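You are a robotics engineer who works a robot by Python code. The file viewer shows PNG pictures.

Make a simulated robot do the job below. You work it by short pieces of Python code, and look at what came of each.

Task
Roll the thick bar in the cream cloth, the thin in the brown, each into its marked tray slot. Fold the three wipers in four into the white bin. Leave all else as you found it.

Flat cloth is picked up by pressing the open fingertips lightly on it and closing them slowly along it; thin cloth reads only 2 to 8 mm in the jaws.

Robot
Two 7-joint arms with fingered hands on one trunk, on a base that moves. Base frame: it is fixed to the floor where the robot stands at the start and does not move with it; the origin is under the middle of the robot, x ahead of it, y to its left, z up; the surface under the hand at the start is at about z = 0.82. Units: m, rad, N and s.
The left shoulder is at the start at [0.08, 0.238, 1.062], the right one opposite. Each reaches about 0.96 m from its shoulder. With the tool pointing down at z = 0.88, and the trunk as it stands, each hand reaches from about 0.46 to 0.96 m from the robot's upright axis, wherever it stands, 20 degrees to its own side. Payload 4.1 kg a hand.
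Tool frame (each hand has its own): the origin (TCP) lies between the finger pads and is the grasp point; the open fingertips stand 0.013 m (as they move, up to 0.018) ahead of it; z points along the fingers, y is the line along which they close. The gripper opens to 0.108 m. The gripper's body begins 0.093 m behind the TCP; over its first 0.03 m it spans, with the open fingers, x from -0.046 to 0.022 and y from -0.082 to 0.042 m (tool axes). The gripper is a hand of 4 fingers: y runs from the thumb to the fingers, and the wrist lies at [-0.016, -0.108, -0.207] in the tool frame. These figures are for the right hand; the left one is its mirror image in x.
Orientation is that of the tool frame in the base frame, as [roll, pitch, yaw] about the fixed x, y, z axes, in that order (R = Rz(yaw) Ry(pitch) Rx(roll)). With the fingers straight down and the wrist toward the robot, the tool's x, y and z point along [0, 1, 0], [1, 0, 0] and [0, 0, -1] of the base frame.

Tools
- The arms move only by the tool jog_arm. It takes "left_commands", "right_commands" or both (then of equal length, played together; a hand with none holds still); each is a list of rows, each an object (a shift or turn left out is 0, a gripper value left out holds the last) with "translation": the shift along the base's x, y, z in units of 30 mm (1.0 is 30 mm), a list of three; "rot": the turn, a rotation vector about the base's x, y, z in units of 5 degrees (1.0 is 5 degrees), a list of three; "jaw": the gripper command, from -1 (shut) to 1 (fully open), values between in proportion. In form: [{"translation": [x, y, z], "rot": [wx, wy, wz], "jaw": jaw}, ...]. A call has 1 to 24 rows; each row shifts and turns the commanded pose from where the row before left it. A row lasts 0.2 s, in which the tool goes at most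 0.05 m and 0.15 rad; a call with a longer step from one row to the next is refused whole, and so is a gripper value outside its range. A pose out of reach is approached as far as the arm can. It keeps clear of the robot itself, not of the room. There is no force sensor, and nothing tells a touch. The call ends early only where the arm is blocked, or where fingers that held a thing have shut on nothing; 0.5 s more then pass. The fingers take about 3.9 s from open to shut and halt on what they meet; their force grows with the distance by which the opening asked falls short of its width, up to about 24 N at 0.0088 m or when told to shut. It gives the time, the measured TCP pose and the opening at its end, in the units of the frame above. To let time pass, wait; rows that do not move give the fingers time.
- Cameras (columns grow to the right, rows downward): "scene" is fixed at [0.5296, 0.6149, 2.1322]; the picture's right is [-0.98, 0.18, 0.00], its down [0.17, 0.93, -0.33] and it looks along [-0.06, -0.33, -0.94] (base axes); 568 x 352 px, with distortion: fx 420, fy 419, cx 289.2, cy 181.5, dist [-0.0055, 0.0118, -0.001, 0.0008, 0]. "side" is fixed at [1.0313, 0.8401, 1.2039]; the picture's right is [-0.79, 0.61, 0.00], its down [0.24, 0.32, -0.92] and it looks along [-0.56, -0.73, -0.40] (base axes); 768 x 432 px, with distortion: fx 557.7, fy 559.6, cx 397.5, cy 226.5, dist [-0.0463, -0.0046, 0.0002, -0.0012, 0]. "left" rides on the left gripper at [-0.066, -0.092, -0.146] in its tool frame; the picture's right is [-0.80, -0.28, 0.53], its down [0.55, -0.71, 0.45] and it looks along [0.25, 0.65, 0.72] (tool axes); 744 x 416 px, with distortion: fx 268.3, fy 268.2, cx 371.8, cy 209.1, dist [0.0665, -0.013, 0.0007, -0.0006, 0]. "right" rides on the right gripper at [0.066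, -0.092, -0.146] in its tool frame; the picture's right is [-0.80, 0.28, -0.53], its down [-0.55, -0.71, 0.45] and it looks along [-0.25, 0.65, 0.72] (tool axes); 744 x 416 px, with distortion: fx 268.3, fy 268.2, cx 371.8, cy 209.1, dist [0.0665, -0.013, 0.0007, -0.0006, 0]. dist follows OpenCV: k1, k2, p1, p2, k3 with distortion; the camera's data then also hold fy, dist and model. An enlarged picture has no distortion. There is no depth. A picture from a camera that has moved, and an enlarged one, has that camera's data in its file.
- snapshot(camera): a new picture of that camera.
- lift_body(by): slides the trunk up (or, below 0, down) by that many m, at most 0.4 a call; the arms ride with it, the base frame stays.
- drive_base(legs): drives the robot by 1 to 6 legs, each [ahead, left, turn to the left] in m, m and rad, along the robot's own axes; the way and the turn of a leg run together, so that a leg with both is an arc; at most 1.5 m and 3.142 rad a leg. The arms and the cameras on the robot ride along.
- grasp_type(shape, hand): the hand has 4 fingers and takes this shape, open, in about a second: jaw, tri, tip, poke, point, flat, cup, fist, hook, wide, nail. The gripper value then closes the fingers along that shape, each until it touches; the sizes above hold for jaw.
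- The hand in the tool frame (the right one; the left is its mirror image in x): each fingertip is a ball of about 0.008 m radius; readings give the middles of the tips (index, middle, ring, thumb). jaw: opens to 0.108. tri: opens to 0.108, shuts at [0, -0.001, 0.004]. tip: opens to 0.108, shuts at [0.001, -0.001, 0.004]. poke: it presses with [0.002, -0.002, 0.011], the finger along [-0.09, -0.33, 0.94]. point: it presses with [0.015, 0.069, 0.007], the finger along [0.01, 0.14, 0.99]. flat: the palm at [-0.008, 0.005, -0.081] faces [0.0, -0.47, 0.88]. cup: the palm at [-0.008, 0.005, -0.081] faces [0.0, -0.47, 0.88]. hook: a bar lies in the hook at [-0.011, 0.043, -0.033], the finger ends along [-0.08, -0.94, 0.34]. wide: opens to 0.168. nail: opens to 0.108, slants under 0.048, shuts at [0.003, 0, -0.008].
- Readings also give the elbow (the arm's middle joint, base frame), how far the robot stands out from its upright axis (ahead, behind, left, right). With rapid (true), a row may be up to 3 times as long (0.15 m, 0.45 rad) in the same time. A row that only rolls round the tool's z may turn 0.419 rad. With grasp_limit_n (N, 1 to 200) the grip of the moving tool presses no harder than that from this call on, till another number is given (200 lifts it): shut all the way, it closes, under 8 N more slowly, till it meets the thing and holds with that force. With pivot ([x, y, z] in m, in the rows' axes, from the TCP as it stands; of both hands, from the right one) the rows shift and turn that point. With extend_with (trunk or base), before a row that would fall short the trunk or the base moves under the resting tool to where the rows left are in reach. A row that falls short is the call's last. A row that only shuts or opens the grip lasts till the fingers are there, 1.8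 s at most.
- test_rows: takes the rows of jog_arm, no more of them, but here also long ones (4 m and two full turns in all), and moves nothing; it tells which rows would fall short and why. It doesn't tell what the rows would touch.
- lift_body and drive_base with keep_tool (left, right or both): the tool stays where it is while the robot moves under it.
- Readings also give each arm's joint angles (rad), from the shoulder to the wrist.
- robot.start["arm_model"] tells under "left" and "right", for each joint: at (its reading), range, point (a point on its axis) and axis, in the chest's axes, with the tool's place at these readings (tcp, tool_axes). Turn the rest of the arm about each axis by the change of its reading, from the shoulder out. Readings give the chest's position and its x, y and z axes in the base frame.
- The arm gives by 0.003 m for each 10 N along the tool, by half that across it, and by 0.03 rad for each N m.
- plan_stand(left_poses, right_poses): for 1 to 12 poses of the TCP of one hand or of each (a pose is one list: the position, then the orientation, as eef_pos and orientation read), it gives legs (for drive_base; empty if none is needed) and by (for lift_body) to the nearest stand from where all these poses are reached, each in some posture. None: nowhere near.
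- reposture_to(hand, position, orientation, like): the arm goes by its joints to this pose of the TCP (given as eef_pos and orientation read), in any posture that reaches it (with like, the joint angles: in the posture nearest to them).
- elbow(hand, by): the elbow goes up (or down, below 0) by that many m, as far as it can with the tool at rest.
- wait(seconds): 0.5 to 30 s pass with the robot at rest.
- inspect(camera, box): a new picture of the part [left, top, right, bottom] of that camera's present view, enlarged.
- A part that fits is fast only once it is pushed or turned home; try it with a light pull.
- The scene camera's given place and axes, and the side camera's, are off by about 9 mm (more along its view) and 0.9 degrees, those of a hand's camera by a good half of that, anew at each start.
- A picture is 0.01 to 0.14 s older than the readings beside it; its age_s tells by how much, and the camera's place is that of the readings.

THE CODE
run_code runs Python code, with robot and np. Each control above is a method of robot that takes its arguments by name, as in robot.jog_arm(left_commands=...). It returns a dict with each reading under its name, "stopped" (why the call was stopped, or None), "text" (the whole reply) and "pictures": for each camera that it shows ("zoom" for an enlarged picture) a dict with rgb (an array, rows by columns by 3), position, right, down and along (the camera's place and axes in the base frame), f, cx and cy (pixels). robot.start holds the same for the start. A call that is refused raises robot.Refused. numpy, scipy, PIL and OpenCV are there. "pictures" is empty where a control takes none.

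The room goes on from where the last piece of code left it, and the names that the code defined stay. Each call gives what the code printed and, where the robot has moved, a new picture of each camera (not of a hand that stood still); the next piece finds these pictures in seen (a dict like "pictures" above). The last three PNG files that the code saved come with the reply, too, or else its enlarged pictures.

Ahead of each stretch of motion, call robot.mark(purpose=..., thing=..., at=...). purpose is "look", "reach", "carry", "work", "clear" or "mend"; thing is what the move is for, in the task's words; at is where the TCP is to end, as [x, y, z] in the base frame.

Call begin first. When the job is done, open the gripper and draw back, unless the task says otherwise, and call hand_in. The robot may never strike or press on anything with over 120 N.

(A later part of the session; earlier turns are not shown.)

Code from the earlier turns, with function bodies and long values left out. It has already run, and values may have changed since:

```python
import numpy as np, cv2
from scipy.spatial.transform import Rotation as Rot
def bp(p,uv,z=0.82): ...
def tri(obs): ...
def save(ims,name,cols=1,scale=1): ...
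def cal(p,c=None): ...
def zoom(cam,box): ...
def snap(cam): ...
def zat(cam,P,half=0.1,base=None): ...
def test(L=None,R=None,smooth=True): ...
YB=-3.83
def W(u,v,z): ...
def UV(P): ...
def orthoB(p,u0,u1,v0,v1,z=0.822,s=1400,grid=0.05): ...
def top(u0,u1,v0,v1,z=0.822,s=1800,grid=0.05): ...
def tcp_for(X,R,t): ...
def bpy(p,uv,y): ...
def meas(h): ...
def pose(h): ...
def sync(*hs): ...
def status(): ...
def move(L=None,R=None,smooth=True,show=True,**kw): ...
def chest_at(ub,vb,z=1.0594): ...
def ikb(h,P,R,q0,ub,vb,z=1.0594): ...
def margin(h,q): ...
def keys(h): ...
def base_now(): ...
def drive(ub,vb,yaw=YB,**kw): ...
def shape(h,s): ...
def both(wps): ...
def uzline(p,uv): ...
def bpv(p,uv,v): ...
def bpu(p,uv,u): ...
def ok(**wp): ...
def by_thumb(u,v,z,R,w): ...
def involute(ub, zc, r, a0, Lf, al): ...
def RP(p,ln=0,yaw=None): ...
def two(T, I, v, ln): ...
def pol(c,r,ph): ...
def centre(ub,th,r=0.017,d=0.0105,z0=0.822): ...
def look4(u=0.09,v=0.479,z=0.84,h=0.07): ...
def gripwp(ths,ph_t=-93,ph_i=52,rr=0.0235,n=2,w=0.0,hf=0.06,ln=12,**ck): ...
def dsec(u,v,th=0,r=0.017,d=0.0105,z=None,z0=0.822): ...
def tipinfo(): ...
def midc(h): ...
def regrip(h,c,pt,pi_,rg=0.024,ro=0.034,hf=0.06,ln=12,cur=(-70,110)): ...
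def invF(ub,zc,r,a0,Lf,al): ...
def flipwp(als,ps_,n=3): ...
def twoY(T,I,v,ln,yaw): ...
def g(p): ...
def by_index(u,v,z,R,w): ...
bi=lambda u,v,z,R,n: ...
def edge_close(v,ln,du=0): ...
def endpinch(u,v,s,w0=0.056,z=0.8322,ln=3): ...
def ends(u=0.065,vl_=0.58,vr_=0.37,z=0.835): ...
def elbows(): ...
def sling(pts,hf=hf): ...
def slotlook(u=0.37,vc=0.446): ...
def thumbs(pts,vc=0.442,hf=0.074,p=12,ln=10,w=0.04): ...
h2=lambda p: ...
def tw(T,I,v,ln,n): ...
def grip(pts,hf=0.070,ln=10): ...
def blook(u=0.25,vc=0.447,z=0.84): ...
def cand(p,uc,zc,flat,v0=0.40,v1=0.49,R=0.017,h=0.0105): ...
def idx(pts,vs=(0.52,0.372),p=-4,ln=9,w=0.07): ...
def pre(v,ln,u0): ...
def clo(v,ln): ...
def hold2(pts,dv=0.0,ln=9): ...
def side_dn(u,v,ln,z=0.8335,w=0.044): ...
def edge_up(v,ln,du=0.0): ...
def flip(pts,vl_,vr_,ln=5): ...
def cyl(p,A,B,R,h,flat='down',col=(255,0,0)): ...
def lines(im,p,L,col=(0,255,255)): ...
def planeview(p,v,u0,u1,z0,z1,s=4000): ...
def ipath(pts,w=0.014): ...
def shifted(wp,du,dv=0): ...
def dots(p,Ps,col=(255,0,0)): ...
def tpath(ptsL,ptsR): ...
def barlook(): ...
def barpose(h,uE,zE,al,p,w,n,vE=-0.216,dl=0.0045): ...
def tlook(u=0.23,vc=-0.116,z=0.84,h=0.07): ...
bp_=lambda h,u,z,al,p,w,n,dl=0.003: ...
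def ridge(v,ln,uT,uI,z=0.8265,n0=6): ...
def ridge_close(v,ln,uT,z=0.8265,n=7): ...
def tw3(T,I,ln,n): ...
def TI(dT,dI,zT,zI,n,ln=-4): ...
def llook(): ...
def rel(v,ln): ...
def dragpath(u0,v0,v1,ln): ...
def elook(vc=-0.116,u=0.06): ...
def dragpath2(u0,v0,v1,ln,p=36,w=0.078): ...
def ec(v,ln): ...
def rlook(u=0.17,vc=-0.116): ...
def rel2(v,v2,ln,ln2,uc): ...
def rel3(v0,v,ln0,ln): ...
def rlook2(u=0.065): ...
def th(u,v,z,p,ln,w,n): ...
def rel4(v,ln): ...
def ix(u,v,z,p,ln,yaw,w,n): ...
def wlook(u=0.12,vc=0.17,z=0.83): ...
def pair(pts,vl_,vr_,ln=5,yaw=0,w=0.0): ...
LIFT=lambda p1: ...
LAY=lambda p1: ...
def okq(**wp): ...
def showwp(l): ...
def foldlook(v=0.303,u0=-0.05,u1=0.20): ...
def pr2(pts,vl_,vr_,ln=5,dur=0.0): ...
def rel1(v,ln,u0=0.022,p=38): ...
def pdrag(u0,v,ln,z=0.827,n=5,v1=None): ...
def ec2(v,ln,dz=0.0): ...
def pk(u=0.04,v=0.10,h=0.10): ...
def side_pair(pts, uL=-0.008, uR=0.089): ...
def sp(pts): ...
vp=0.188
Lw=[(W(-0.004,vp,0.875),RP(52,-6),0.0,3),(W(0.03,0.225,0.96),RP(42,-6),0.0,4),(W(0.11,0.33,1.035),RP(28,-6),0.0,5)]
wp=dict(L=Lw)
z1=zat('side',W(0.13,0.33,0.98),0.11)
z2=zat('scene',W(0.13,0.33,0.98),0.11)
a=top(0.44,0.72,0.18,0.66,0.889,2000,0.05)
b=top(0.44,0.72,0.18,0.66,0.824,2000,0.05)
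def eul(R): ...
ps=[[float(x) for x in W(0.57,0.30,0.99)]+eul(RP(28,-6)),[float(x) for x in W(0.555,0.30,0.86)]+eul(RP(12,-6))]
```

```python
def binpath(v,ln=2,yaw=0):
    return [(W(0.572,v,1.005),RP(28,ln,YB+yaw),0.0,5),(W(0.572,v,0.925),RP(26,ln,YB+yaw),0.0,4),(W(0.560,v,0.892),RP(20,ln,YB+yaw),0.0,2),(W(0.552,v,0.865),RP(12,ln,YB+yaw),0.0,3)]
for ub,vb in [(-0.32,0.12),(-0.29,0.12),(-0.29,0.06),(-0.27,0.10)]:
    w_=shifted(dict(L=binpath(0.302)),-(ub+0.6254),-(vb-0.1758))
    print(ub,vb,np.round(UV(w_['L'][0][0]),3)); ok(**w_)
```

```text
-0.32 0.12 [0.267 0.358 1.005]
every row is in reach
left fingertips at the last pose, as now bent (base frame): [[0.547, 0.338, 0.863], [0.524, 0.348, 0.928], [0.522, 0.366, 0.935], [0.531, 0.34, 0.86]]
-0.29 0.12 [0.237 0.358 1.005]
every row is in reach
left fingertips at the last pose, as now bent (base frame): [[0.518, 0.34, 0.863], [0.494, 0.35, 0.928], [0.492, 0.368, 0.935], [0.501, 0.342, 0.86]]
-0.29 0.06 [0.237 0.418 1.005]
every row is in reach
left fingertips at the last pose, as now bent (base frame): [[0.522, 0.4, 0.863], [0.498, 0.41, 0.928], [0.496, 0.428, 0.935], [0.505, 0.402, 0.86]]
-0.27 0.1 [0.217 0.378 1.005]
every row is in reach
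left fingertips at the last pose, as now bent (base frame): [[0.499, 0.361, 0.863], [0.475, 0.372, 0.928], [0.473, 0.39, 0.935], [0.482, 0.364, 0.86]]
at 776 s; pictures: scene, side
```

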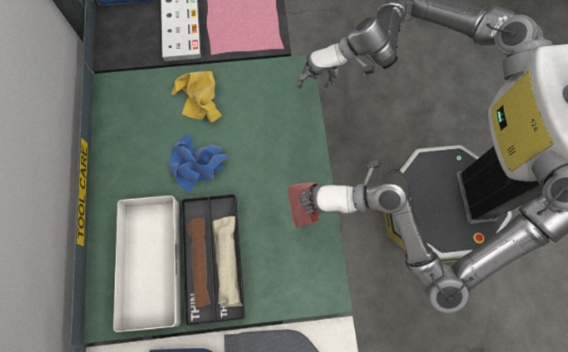

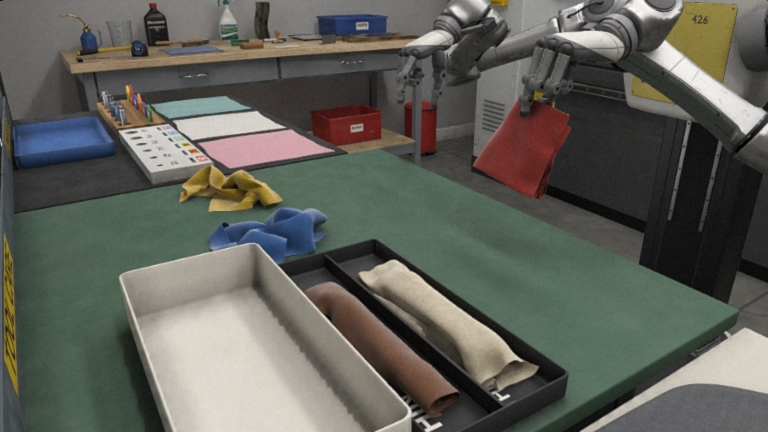

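```python
drive(-0.30,0.115)
status(); elbows()
bpth=binpath(0.302)
wp=dict(L=bpth[:1])
if ok(L=bpth): move(**wp)
tipinfo(); elbows()
z1=zat('side',W(0.59,0.30,0.93),0.12)
z2=zat('scene',W(0.59,0.30,0.93),0.12)
save([z1,z2],'a.png',2)
```

```text
base uv [-0.2992  0.1124  0.    ] -4.411775022507339
left uv [0.4383 0.2593 1.035 ] ypr [-7.2 28.5 -5.4] w 0.0026 err mm [0. 0. 0.] q [ 0.88  0.66 -0.59  2.01  0.28 -1.44  1.  ]
right uv [ 0.3643 -0.1202  0.981 ] ypr [-3.  12.2  5.6] w 0.0724 err mm [0. 0. 0.] q [ 0.81  0.95 -0.58  2.18  0.66 -1.49  1.09]
t 779.4 base [-0.021, 0.1321, -0.077] chest [-0.0169, 0.1313, 1.1183]
left elbow [0.0893 0.5221 0.96  ]
right elbow [ 0.0284 -0.394   0.998 ]
every row is in reach
left fingertips at the last pose, as now bent (base frame): [[0.849, 0.262, 0.863], [0.825, 0.272, 0.928], [0.823, 0.29, 0.935], [0.832, 0.264, 0.861]]
left uv [0.5724 0.3023 1.0052] ypr [-2.9 28.1  1.8] w 0.0026 err mm [0.4 0.3 0.2] q [ 1.03  0.61 -0.67  1.48  0.25 -1.15  0.88]
right uv [ 0.3646 -0.1203  0.9807] ypr [-3.  12.2  5.6] w 0.0724 err mm [0. 0. 0.] q [ 0.8   0.95 -0.58  2.18  0.66 -1.49  1.09]
t 782.5 base [-0.021, 0.1321, -0.077] chest [-0.0163, 0.1311, 1.1186]
left idx [0.5803 0.3006 1.0046] th [0.5642 0.3007 0.9984] dist 17.3 mid [0.5722 0.3006 1.0015]
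right idx [ 0.406  -0.1201  0.9854] th [ 0.3236 -0.1245  0.9681] dist 84.3 mid [ 0.3648 -0.1223  0.9768]
left elbow [0.1227 0.4873 0.994 ]
right elbow [ 0.0274 -0.3941  0.998 ]
at 783 s; pictures: scene, right, left, side, a.png
```

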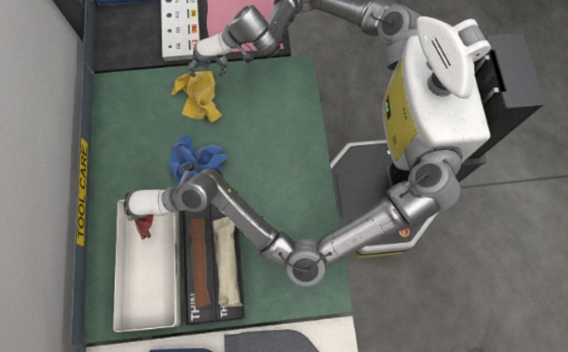

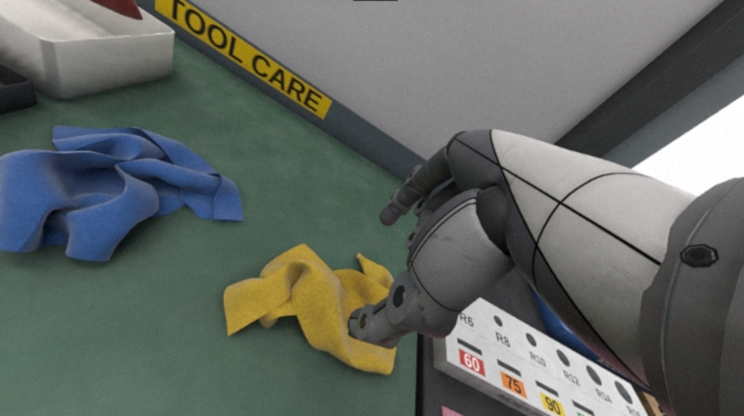

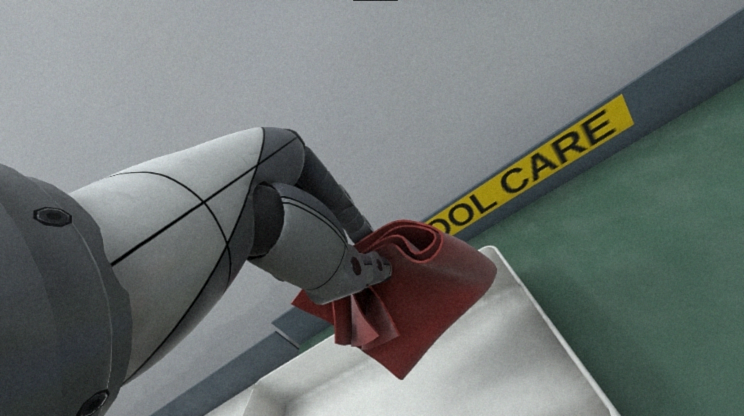

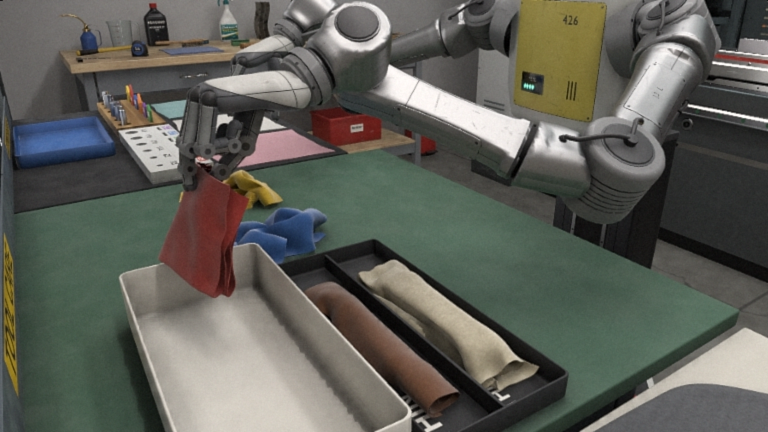

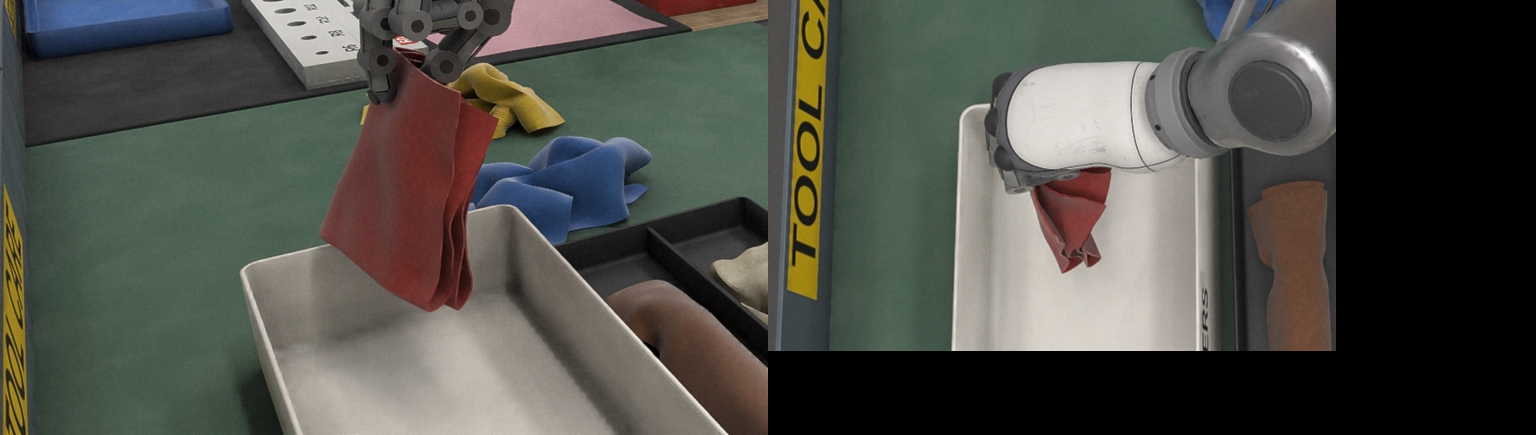

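```python
pl=snap('left')
for pr_ in [[(cal(z1),(432,311)),(cal(z2),(295,272))],[(cal(z1),(319,235)),(cal(pl),(497,267))],[(cal(z1),(432,311)),(cal(pl),(402,379))]]:
    P,e=tri(pr_); print(np.round(UV(P),3),np.round(e,4))
pr0=snap('right')
blue0=top(0.28,0.58,-0.30,0.28,0.825,2000,0.05)
save([blue0],'a.png')
```

```text
[0.591 0.362 0.9  ] [0.0013 0.0013]
[0.622 0.241 0.902] [0.0002 0.0002]
[0.582 0.358 0.892] [0.0074 0.0074]
at 783 s; pictures: a.png
```

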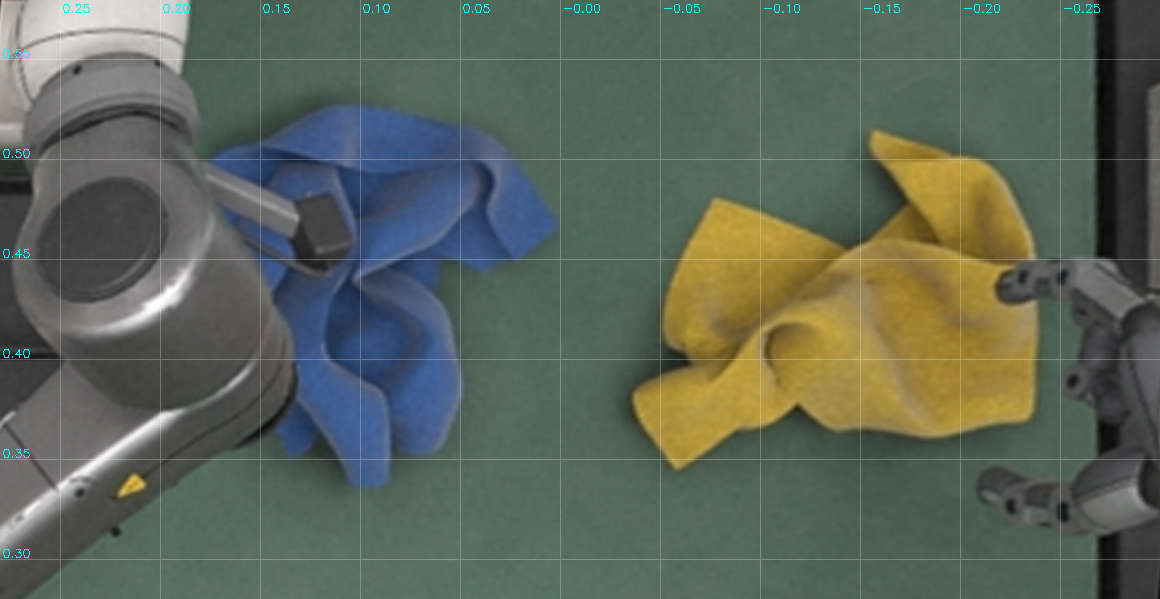

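```python
def binlay(v,ln=2,yaw=0,dz=0.0):
    return [(W(0.596,v,0.936+dz),RP(31,ln,YB+yaw),0.0,4),(W(0.575,v,0.905+dz),RP(26,ln,YB+yaw),0.0,3),(W(0.558,v,0.882+dz),RP(19,ln,YB+yaw),0.0,2),(W(0.553,v,0.866+dz),RP(13,ln,YB+yaw),0.0,2)]
wp=dict(L=binlay(0.306))
if okq(**wp): move(**wp)
tipinfo(); elbows()
def binlook(v=0.32):
    z1=zat('side',W(0.585,v,0.86),0.12)
    z2=zat('scene',W(0.585,v,0.86),0.12)
    save([z1,z2],'a.png',2); return z1,z2
z1,z2=binlook()
```

```text
left uv [0.5537 0.3062 0.8663] ypr [-3.2 13.1  1.7] w 0.002 err mm [0.7 0.1 0.3] q [ 0.95  0.55 -0.72  1.37  0.37 -1.16  0.83]
right uv [ 0.3647 -0.1203  0.9806] ypr [-3.  12.2  5.6] w 0.0724 err mm [0. 0. 0.] q [ 0.81  0.95 -0.58  2.18  0.66 -1.49  1.09]
t 785.5 base [-0.021, 0.1321, -0.077] chest [-0.0162, 0.131, 1.1176]
left idx [0.5612 0.3044 0.8637] th [0.5441 0.3045 0.8619] dist 17.2 mid [0.5527 0.3044 0.8628]
right idx [ 0.4061 -0.1201  0.9853] th [ 0.3237 -0.1245  0.968 ] dist 84.3 mid [ 0.3649 -0.1223  0.9766]
left elbow [0.1104 0.4774 0.958 ]
right elbow [ 0.0284 -0.394   0.998 ]
at 786 s; pictures: scene, left, side, a.png
```

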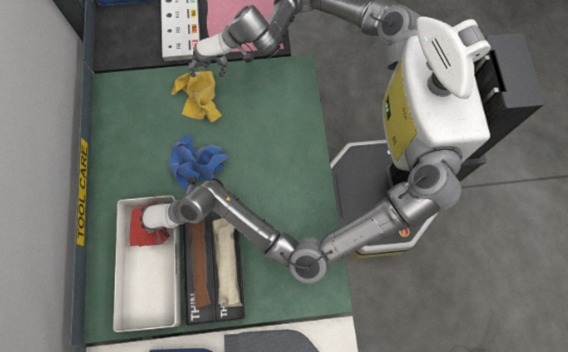

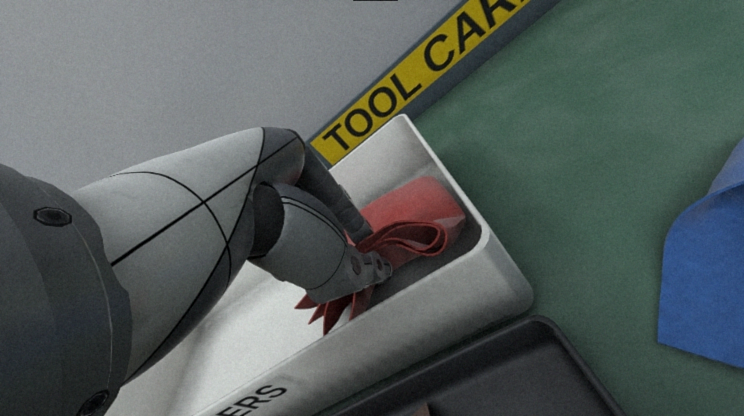

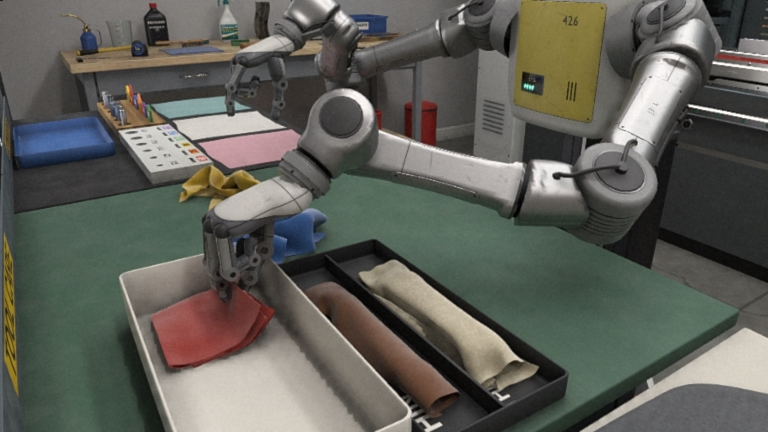

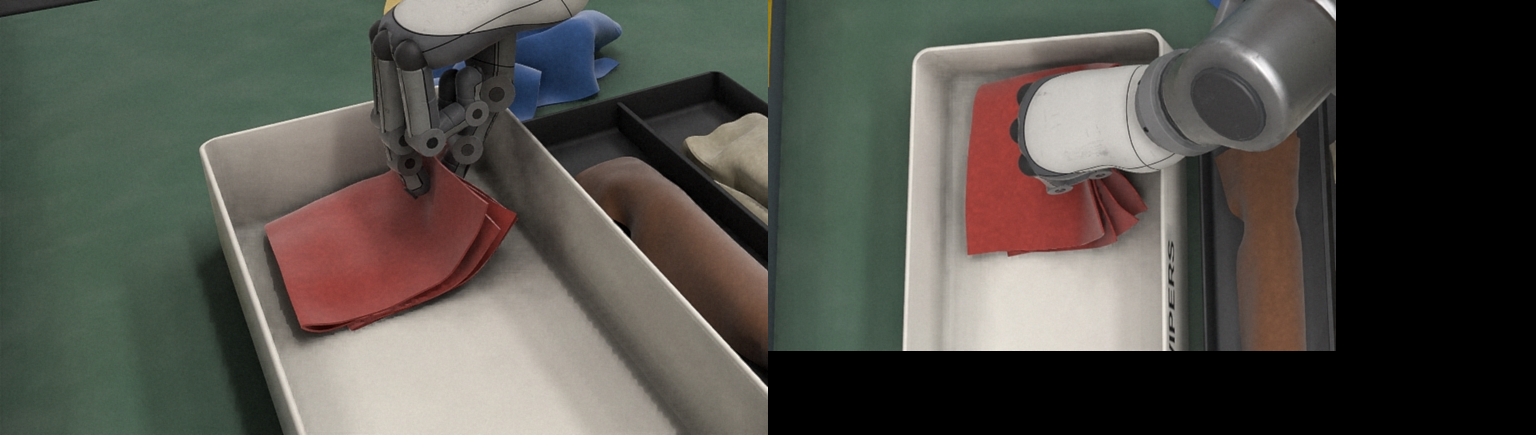

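```python
b=top(0.48,0.70,0.20,0.46,0.828,3000,0.05)
z1=zat('side',W(0.585,0.35,0.84),0.06)
save([b,z1],'a.png',2)
```

```text
at 786 s; pictures: a.png
```

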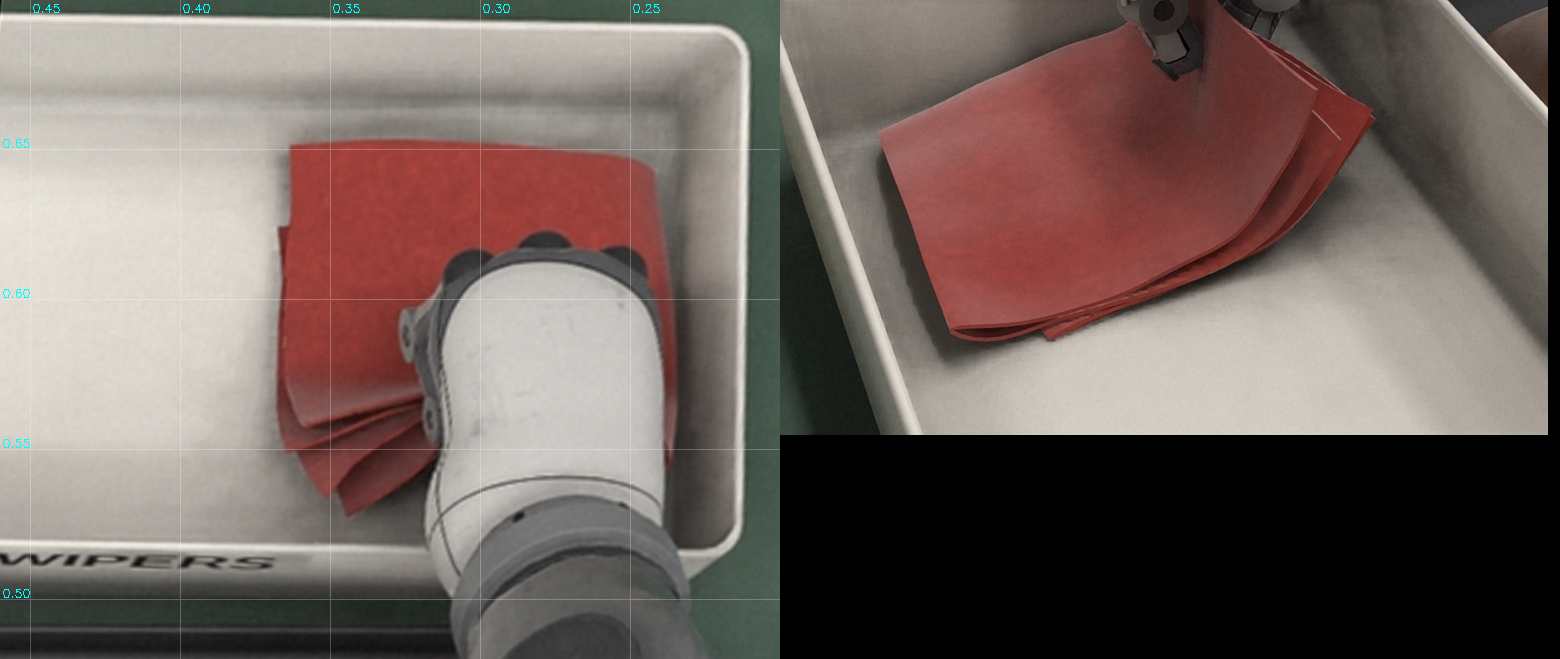

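```python
v=0.306
Lw=[(W(0.578,v,0.898),RP(24,2),0.0,3),(W(0.612,v,0.926),RP(35,2),0.0,3),(W(0.634,v,0.946),RP(42,2),0.0,2)]
wp=dict(L=Lw)
if ok(**wp):
    robot.mark(purpose='mend',thing='red wiper',at=[float(x) for x in W(0.556,v,0.866)])
    move(**wp)
    tipinfo(); elbows()
z1,z2=binlook()
```

```text
every row is in reach
left fingertips at the last pose, as now bent (base frame): [[0.931, 0.26, 0.948], [0.879, 0.273, 0.992], [0.873, 0.291, 0.996], [0.918, 0.262, 0.937]]
left uv [0.6352 0.3061 0.9457] ypr [-2.6 41.7  1.5] w 0.0002 err mm [ 1.2  0.  -0.3] q [ 0.95  0.48 -0.66  1.15 -0.18 -0.7   1.08]
right uv [ 0.3647 -0.1204  0.9806] ypr [-3.  12.2  5.6] w 0.0724 err mm [0. 0. 0.] q [ 0.81  0.95 -0.58  2.18  0.66 -1.49  1.09]
t 787.8 base [-0.021, 0.1321, -0.077] chest [-0.0161, 0.131, 1.1184]
left idx [0.644  0.3046 0.9479] th [0.6288 0.3045 0.9372] dist 18.6 mid [0.6364 0.3046 0.9426]
right idx [ 0.4061 -0.1202  0.9853] th [ 0.3237 -0.1246  0.968 ] dist 84.3 mid [ 0.3649 -0.1224  0.9766]
left elbow [0.1142 0.4506 0.949 ]
right elbow [ 0.0274 -0.3941  0.998 ]
at 788 s; pictures: scene, left, side, a.png
```

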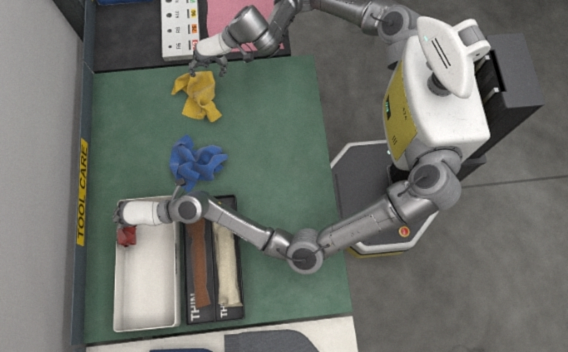

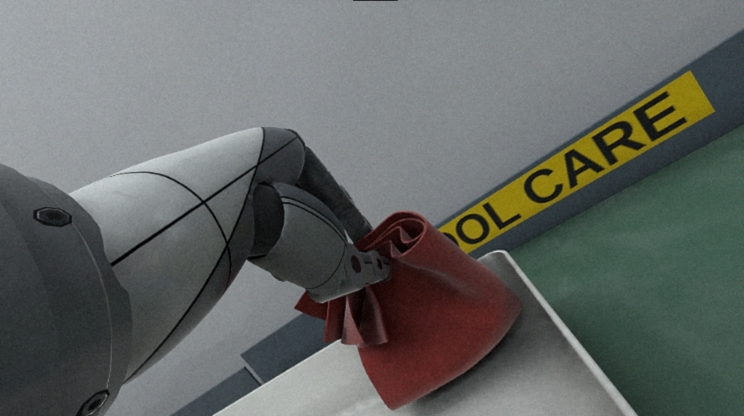

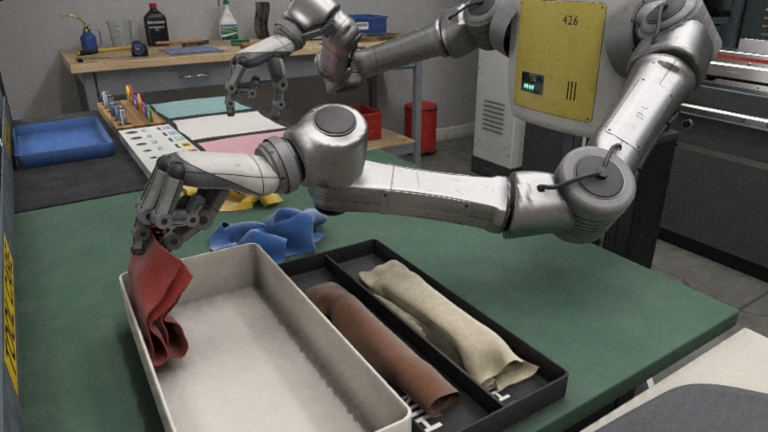

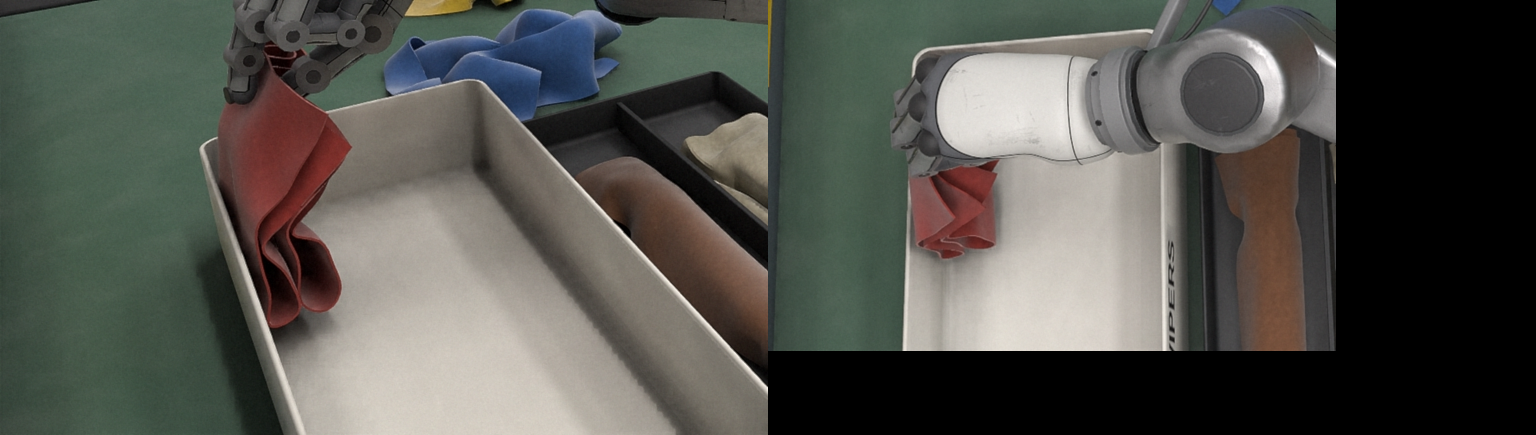

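```python
def binlay2(v,ln=2,yaw=0,dz=0.0):
    return [(W(0.632,v,0.933+dz),RP(40,ln,YB+yaw),0.0,2),(W(0.608,v,0.925+dz),RP(34,ln,YB+yaw),0.0,2),(W(0.580,v,0.910+dz),RP(27,ln,YB+yaw),0.0,2),(W(0.558,v,0.889+dz),RP(18,ln,YB+yaw),0.0,2),(W(0.548,v,0.866+dz),RP(11,ln,YB+yaw),0.0,2)]
wp=dict(L=binlay2(0.306))
if okq(**wp): move(**wp)
tipinfo()
def binlook2(v0=0.20,v1=0.46):
    b=top(0.48,0.70,v0,v1,0.828,3000,0.05)
    z1=zat('side',W(0.585,(v0+v1)/2,0.84),(v1-v0)*0.3)
    save([b,z1],'a.png',2)
binlook2()
```

```text
left uv [0.5492 0.3063 0.8663] ypr [-3.5 11.1  2.2] w 0.0 err mm [1.2 0.2 0.3] q [ 0.96  0.56 -0.72  1.37  0.41 -1.19  0.81]
right uv [ 0.3646 -0.1202  0.9807] ypr [-3.  12.2  5.6] w 0.0724 err mm [0. 0. 0.] q [ 0.81  0.95 -0.58  2.18  0.66 -1.49  1.09]
t 790.7 base [-0.021, 0.1321, -0.077] chest [-0.0162, 0.1311, 1.1181]
left idx [0.5574 0.3043 0.8636] th [0.5394 0.3047 0.8622] dist 18.1 mid [0.5484 0.3045 0.8629]
right idx [ 0.4061 -0.12    0.9854] th [ 0.3237 -0.1244  0.9681] dist 84.3 mid [ 0.3649 -0.1222  0.9768]
at 791 s; pictures: scene, left, side, a.png
```

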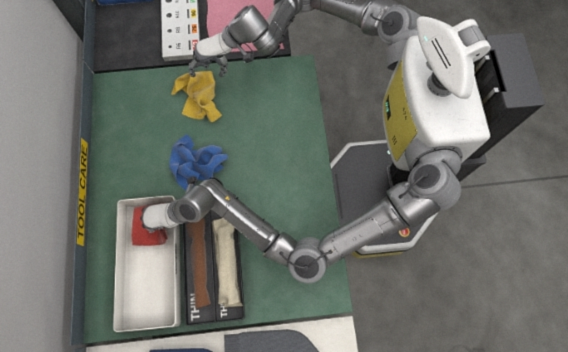

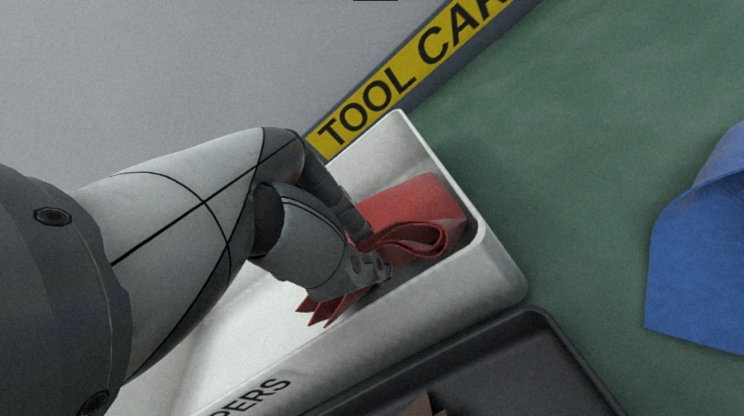

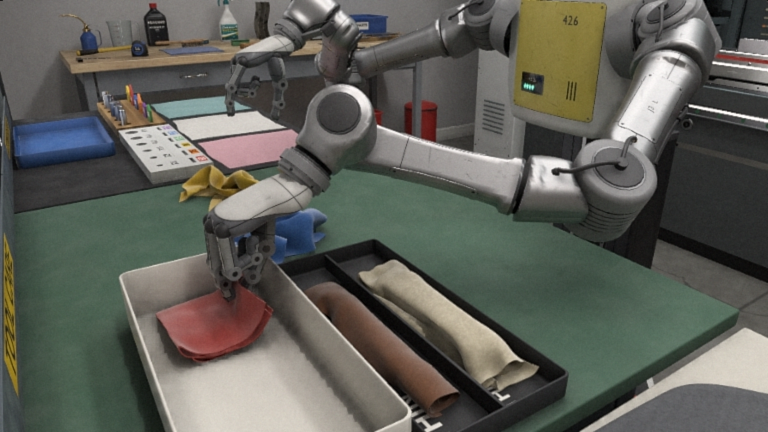

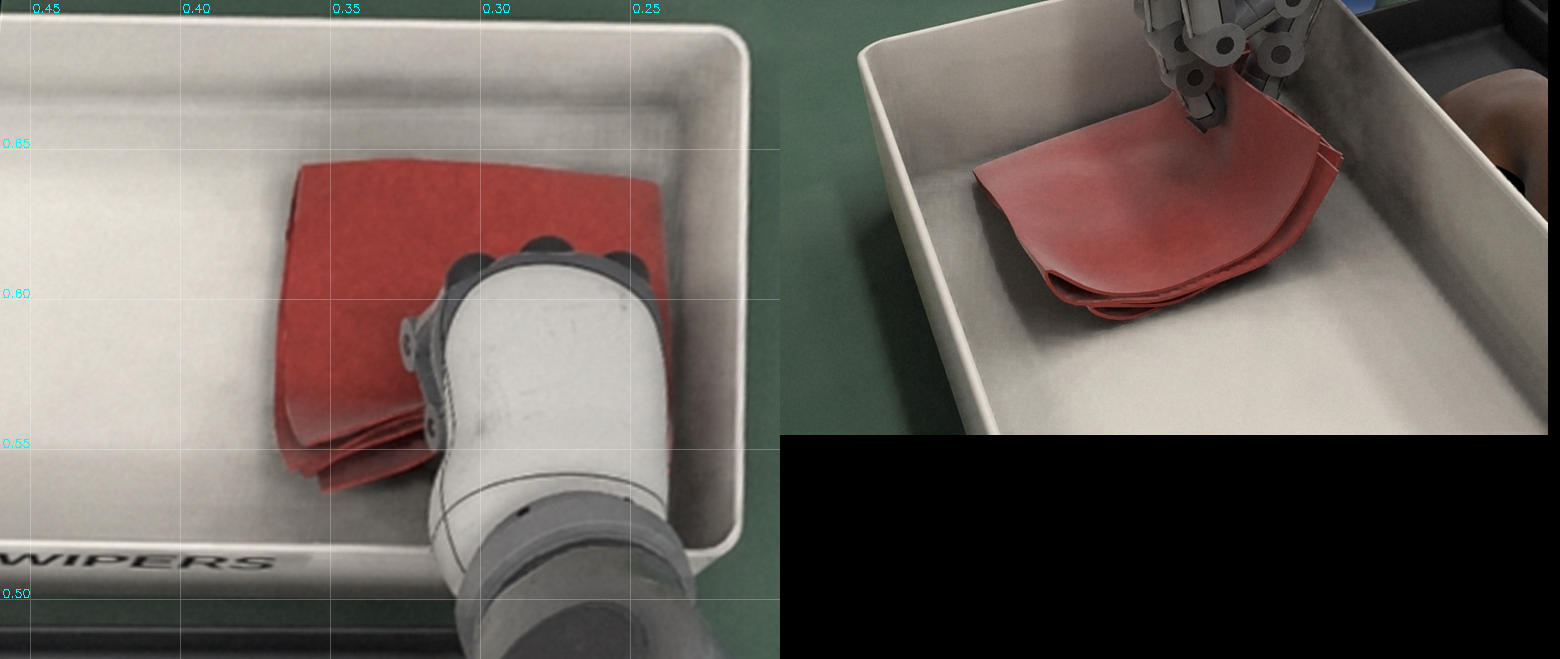

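```python
def binrel(v,ln=2,dz=0.0):
    return [(W(0.553,v,0.866+dz),RP(10,ln),0.017,5),(W(0.552,v,0.895+dz),RP(10,ln),0.022,3),(W(0.546,v,0.935+dz),RP(10,ln),0.034,3)]
Lw=binrel(0.306)+[(W(0.47,0.29,0.96),RP(8,-4),0.06,5)]
wp=dict(L=Lw)
if okq(**wp):
    robot.mark(purpose='clear',thing='red wiper',at=[float(x) for x in Lw[-1][0]])
    move(**wp)
tipinfo()
binlook2()
```

```text
left uv [0.4705 0.2899 0.9601] ypr [-4.3  8.3 -4. ] w 0.0563 err mm [ 0.5 -0.2  0.1] q [ 0.95  0.65 -0.59  1.74  0.57 -1.5   0.88]
right uv [ 0.3644 -0.1202  0.9808] ypr [-3.  12.2  5.6] w 0.0724 err mm [0. 0. 0.] q [ 0.81  0.95 -0.58  2.18  0.66 -1.49  1.09]
t 794.5 base [-0.021, 0.1321, -0.077] chest [-0.0167, 0.1313, 1.1183]
left idx [0.5072 0.2899 0.9618] th [0.4343 0.2938 0.9522] dist 73.6 mid [0.4708 0.2918 0.957 ]
right idx [ 0.4059 -0.12    0.9855] th [ 0.3235 -0.1244  0.9682] dist 84.3 mid [ 0.3647 -0.1222  0.9768]
at 795 s; pictures: scene, left, side, a.png
```

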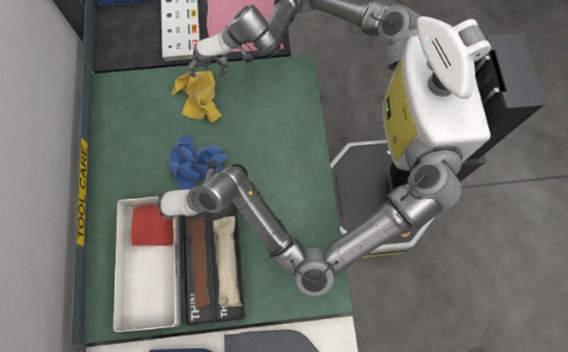

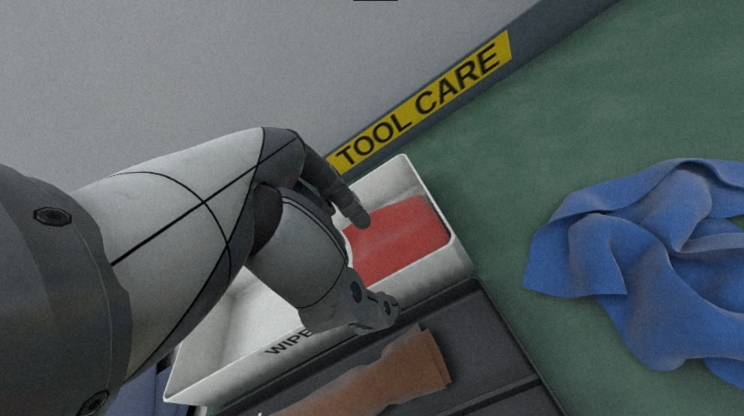

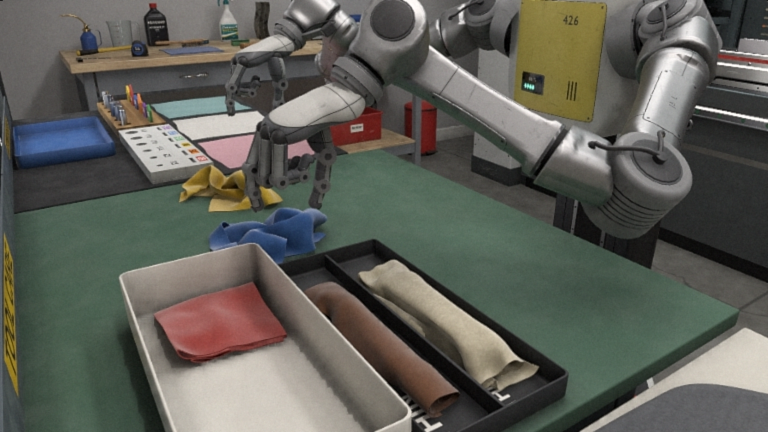

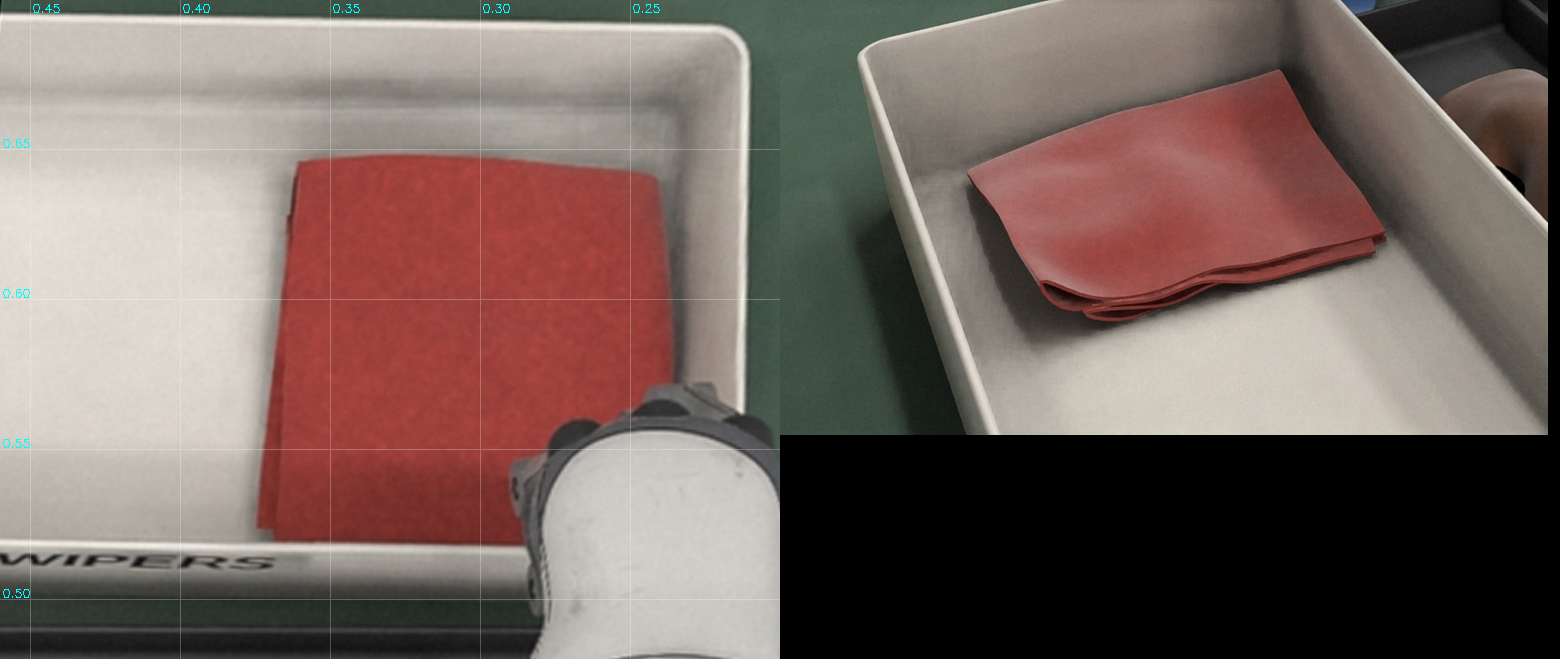

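```python
a=top(0.30,0.56,-0.03,0.26,0.825,3000,0.05)
zl=zoom('left',[500,140,744,416]); zr=zoom('right',[0,100,270,280]); zs=zat('side',W(0.43,0.11,0.84),0.11)
save([a],'a.png'); save([zl,zr],'b.png',2); save([zs],'c.png')
```

```text
at 795 s; pictures: a.png, b.png, c.png
```

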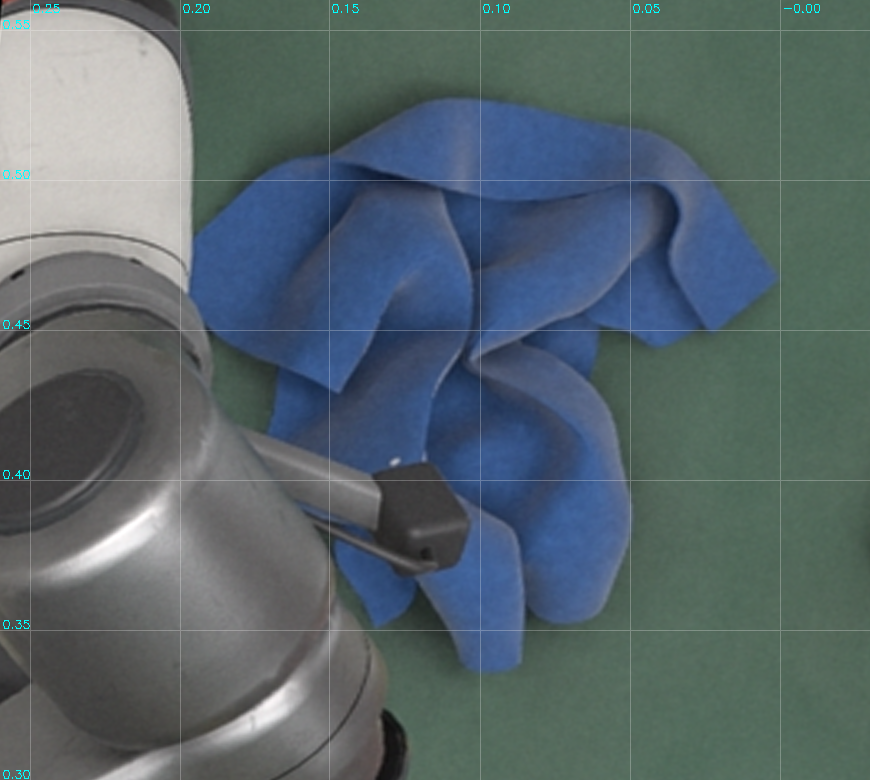

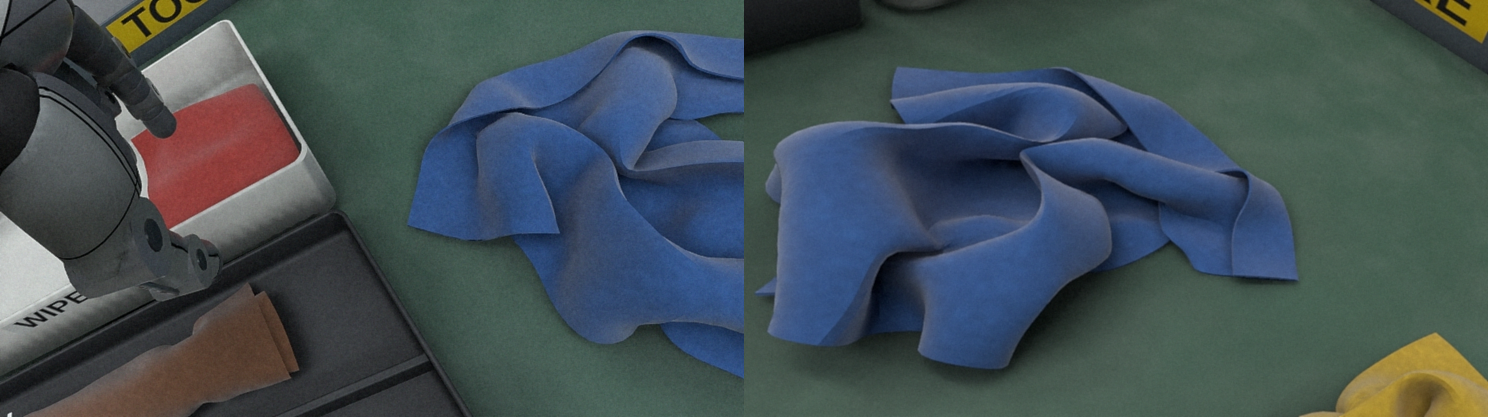

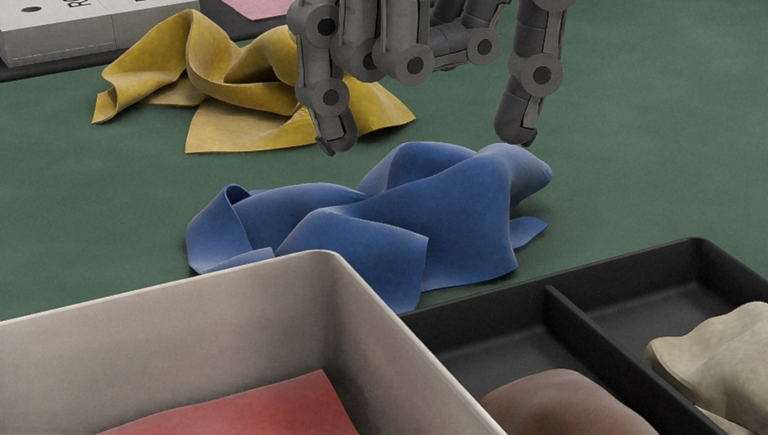

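```python
zl2=zoom('left',[500,180,660,330]); zr2=zoom('right',[160,140,270,240]); zs2=zat('side',W(0.47,0.04,0.835),0.05)
for nm,pr_ in [('A',[(zl,(408,226)),(zr,(151,68))]),('E',[(zl,(557,233)),(zs,(428,238)),(zr,(147,102))]),('curl',[(zr,(503,175)),(zs,(232,186)),(zl,(650,35))])]:
    P,e=tri([(cal(p),uv) for p,uv in pr_]); print(nm,np.round(UV(P),3),np.round(e,4))
for uv in [(488,275),(553,280),(453,272)]:
    print(uv,np.round(UV(bp(cal(zr),uv,0.823)),3))
save([zl2,zr2,zs2],'a.png',2)
```

```text
A [0.469 0.207 0.822] [0.0004 0.0004]
E [0.427 0.161 0.85 ] [0.0036 0.0032 0.0033]
curl [0.491 0.05  0.849] [0.0013 0.0016 0.0013]
(488, 275) [[0.451 0.025 0.823]]
(553, 280) [[ 0.467 -0.     0.823]]
(453, 272) [[0.443 0.038 0.823]]
at 795 s; pictures: a.png
```

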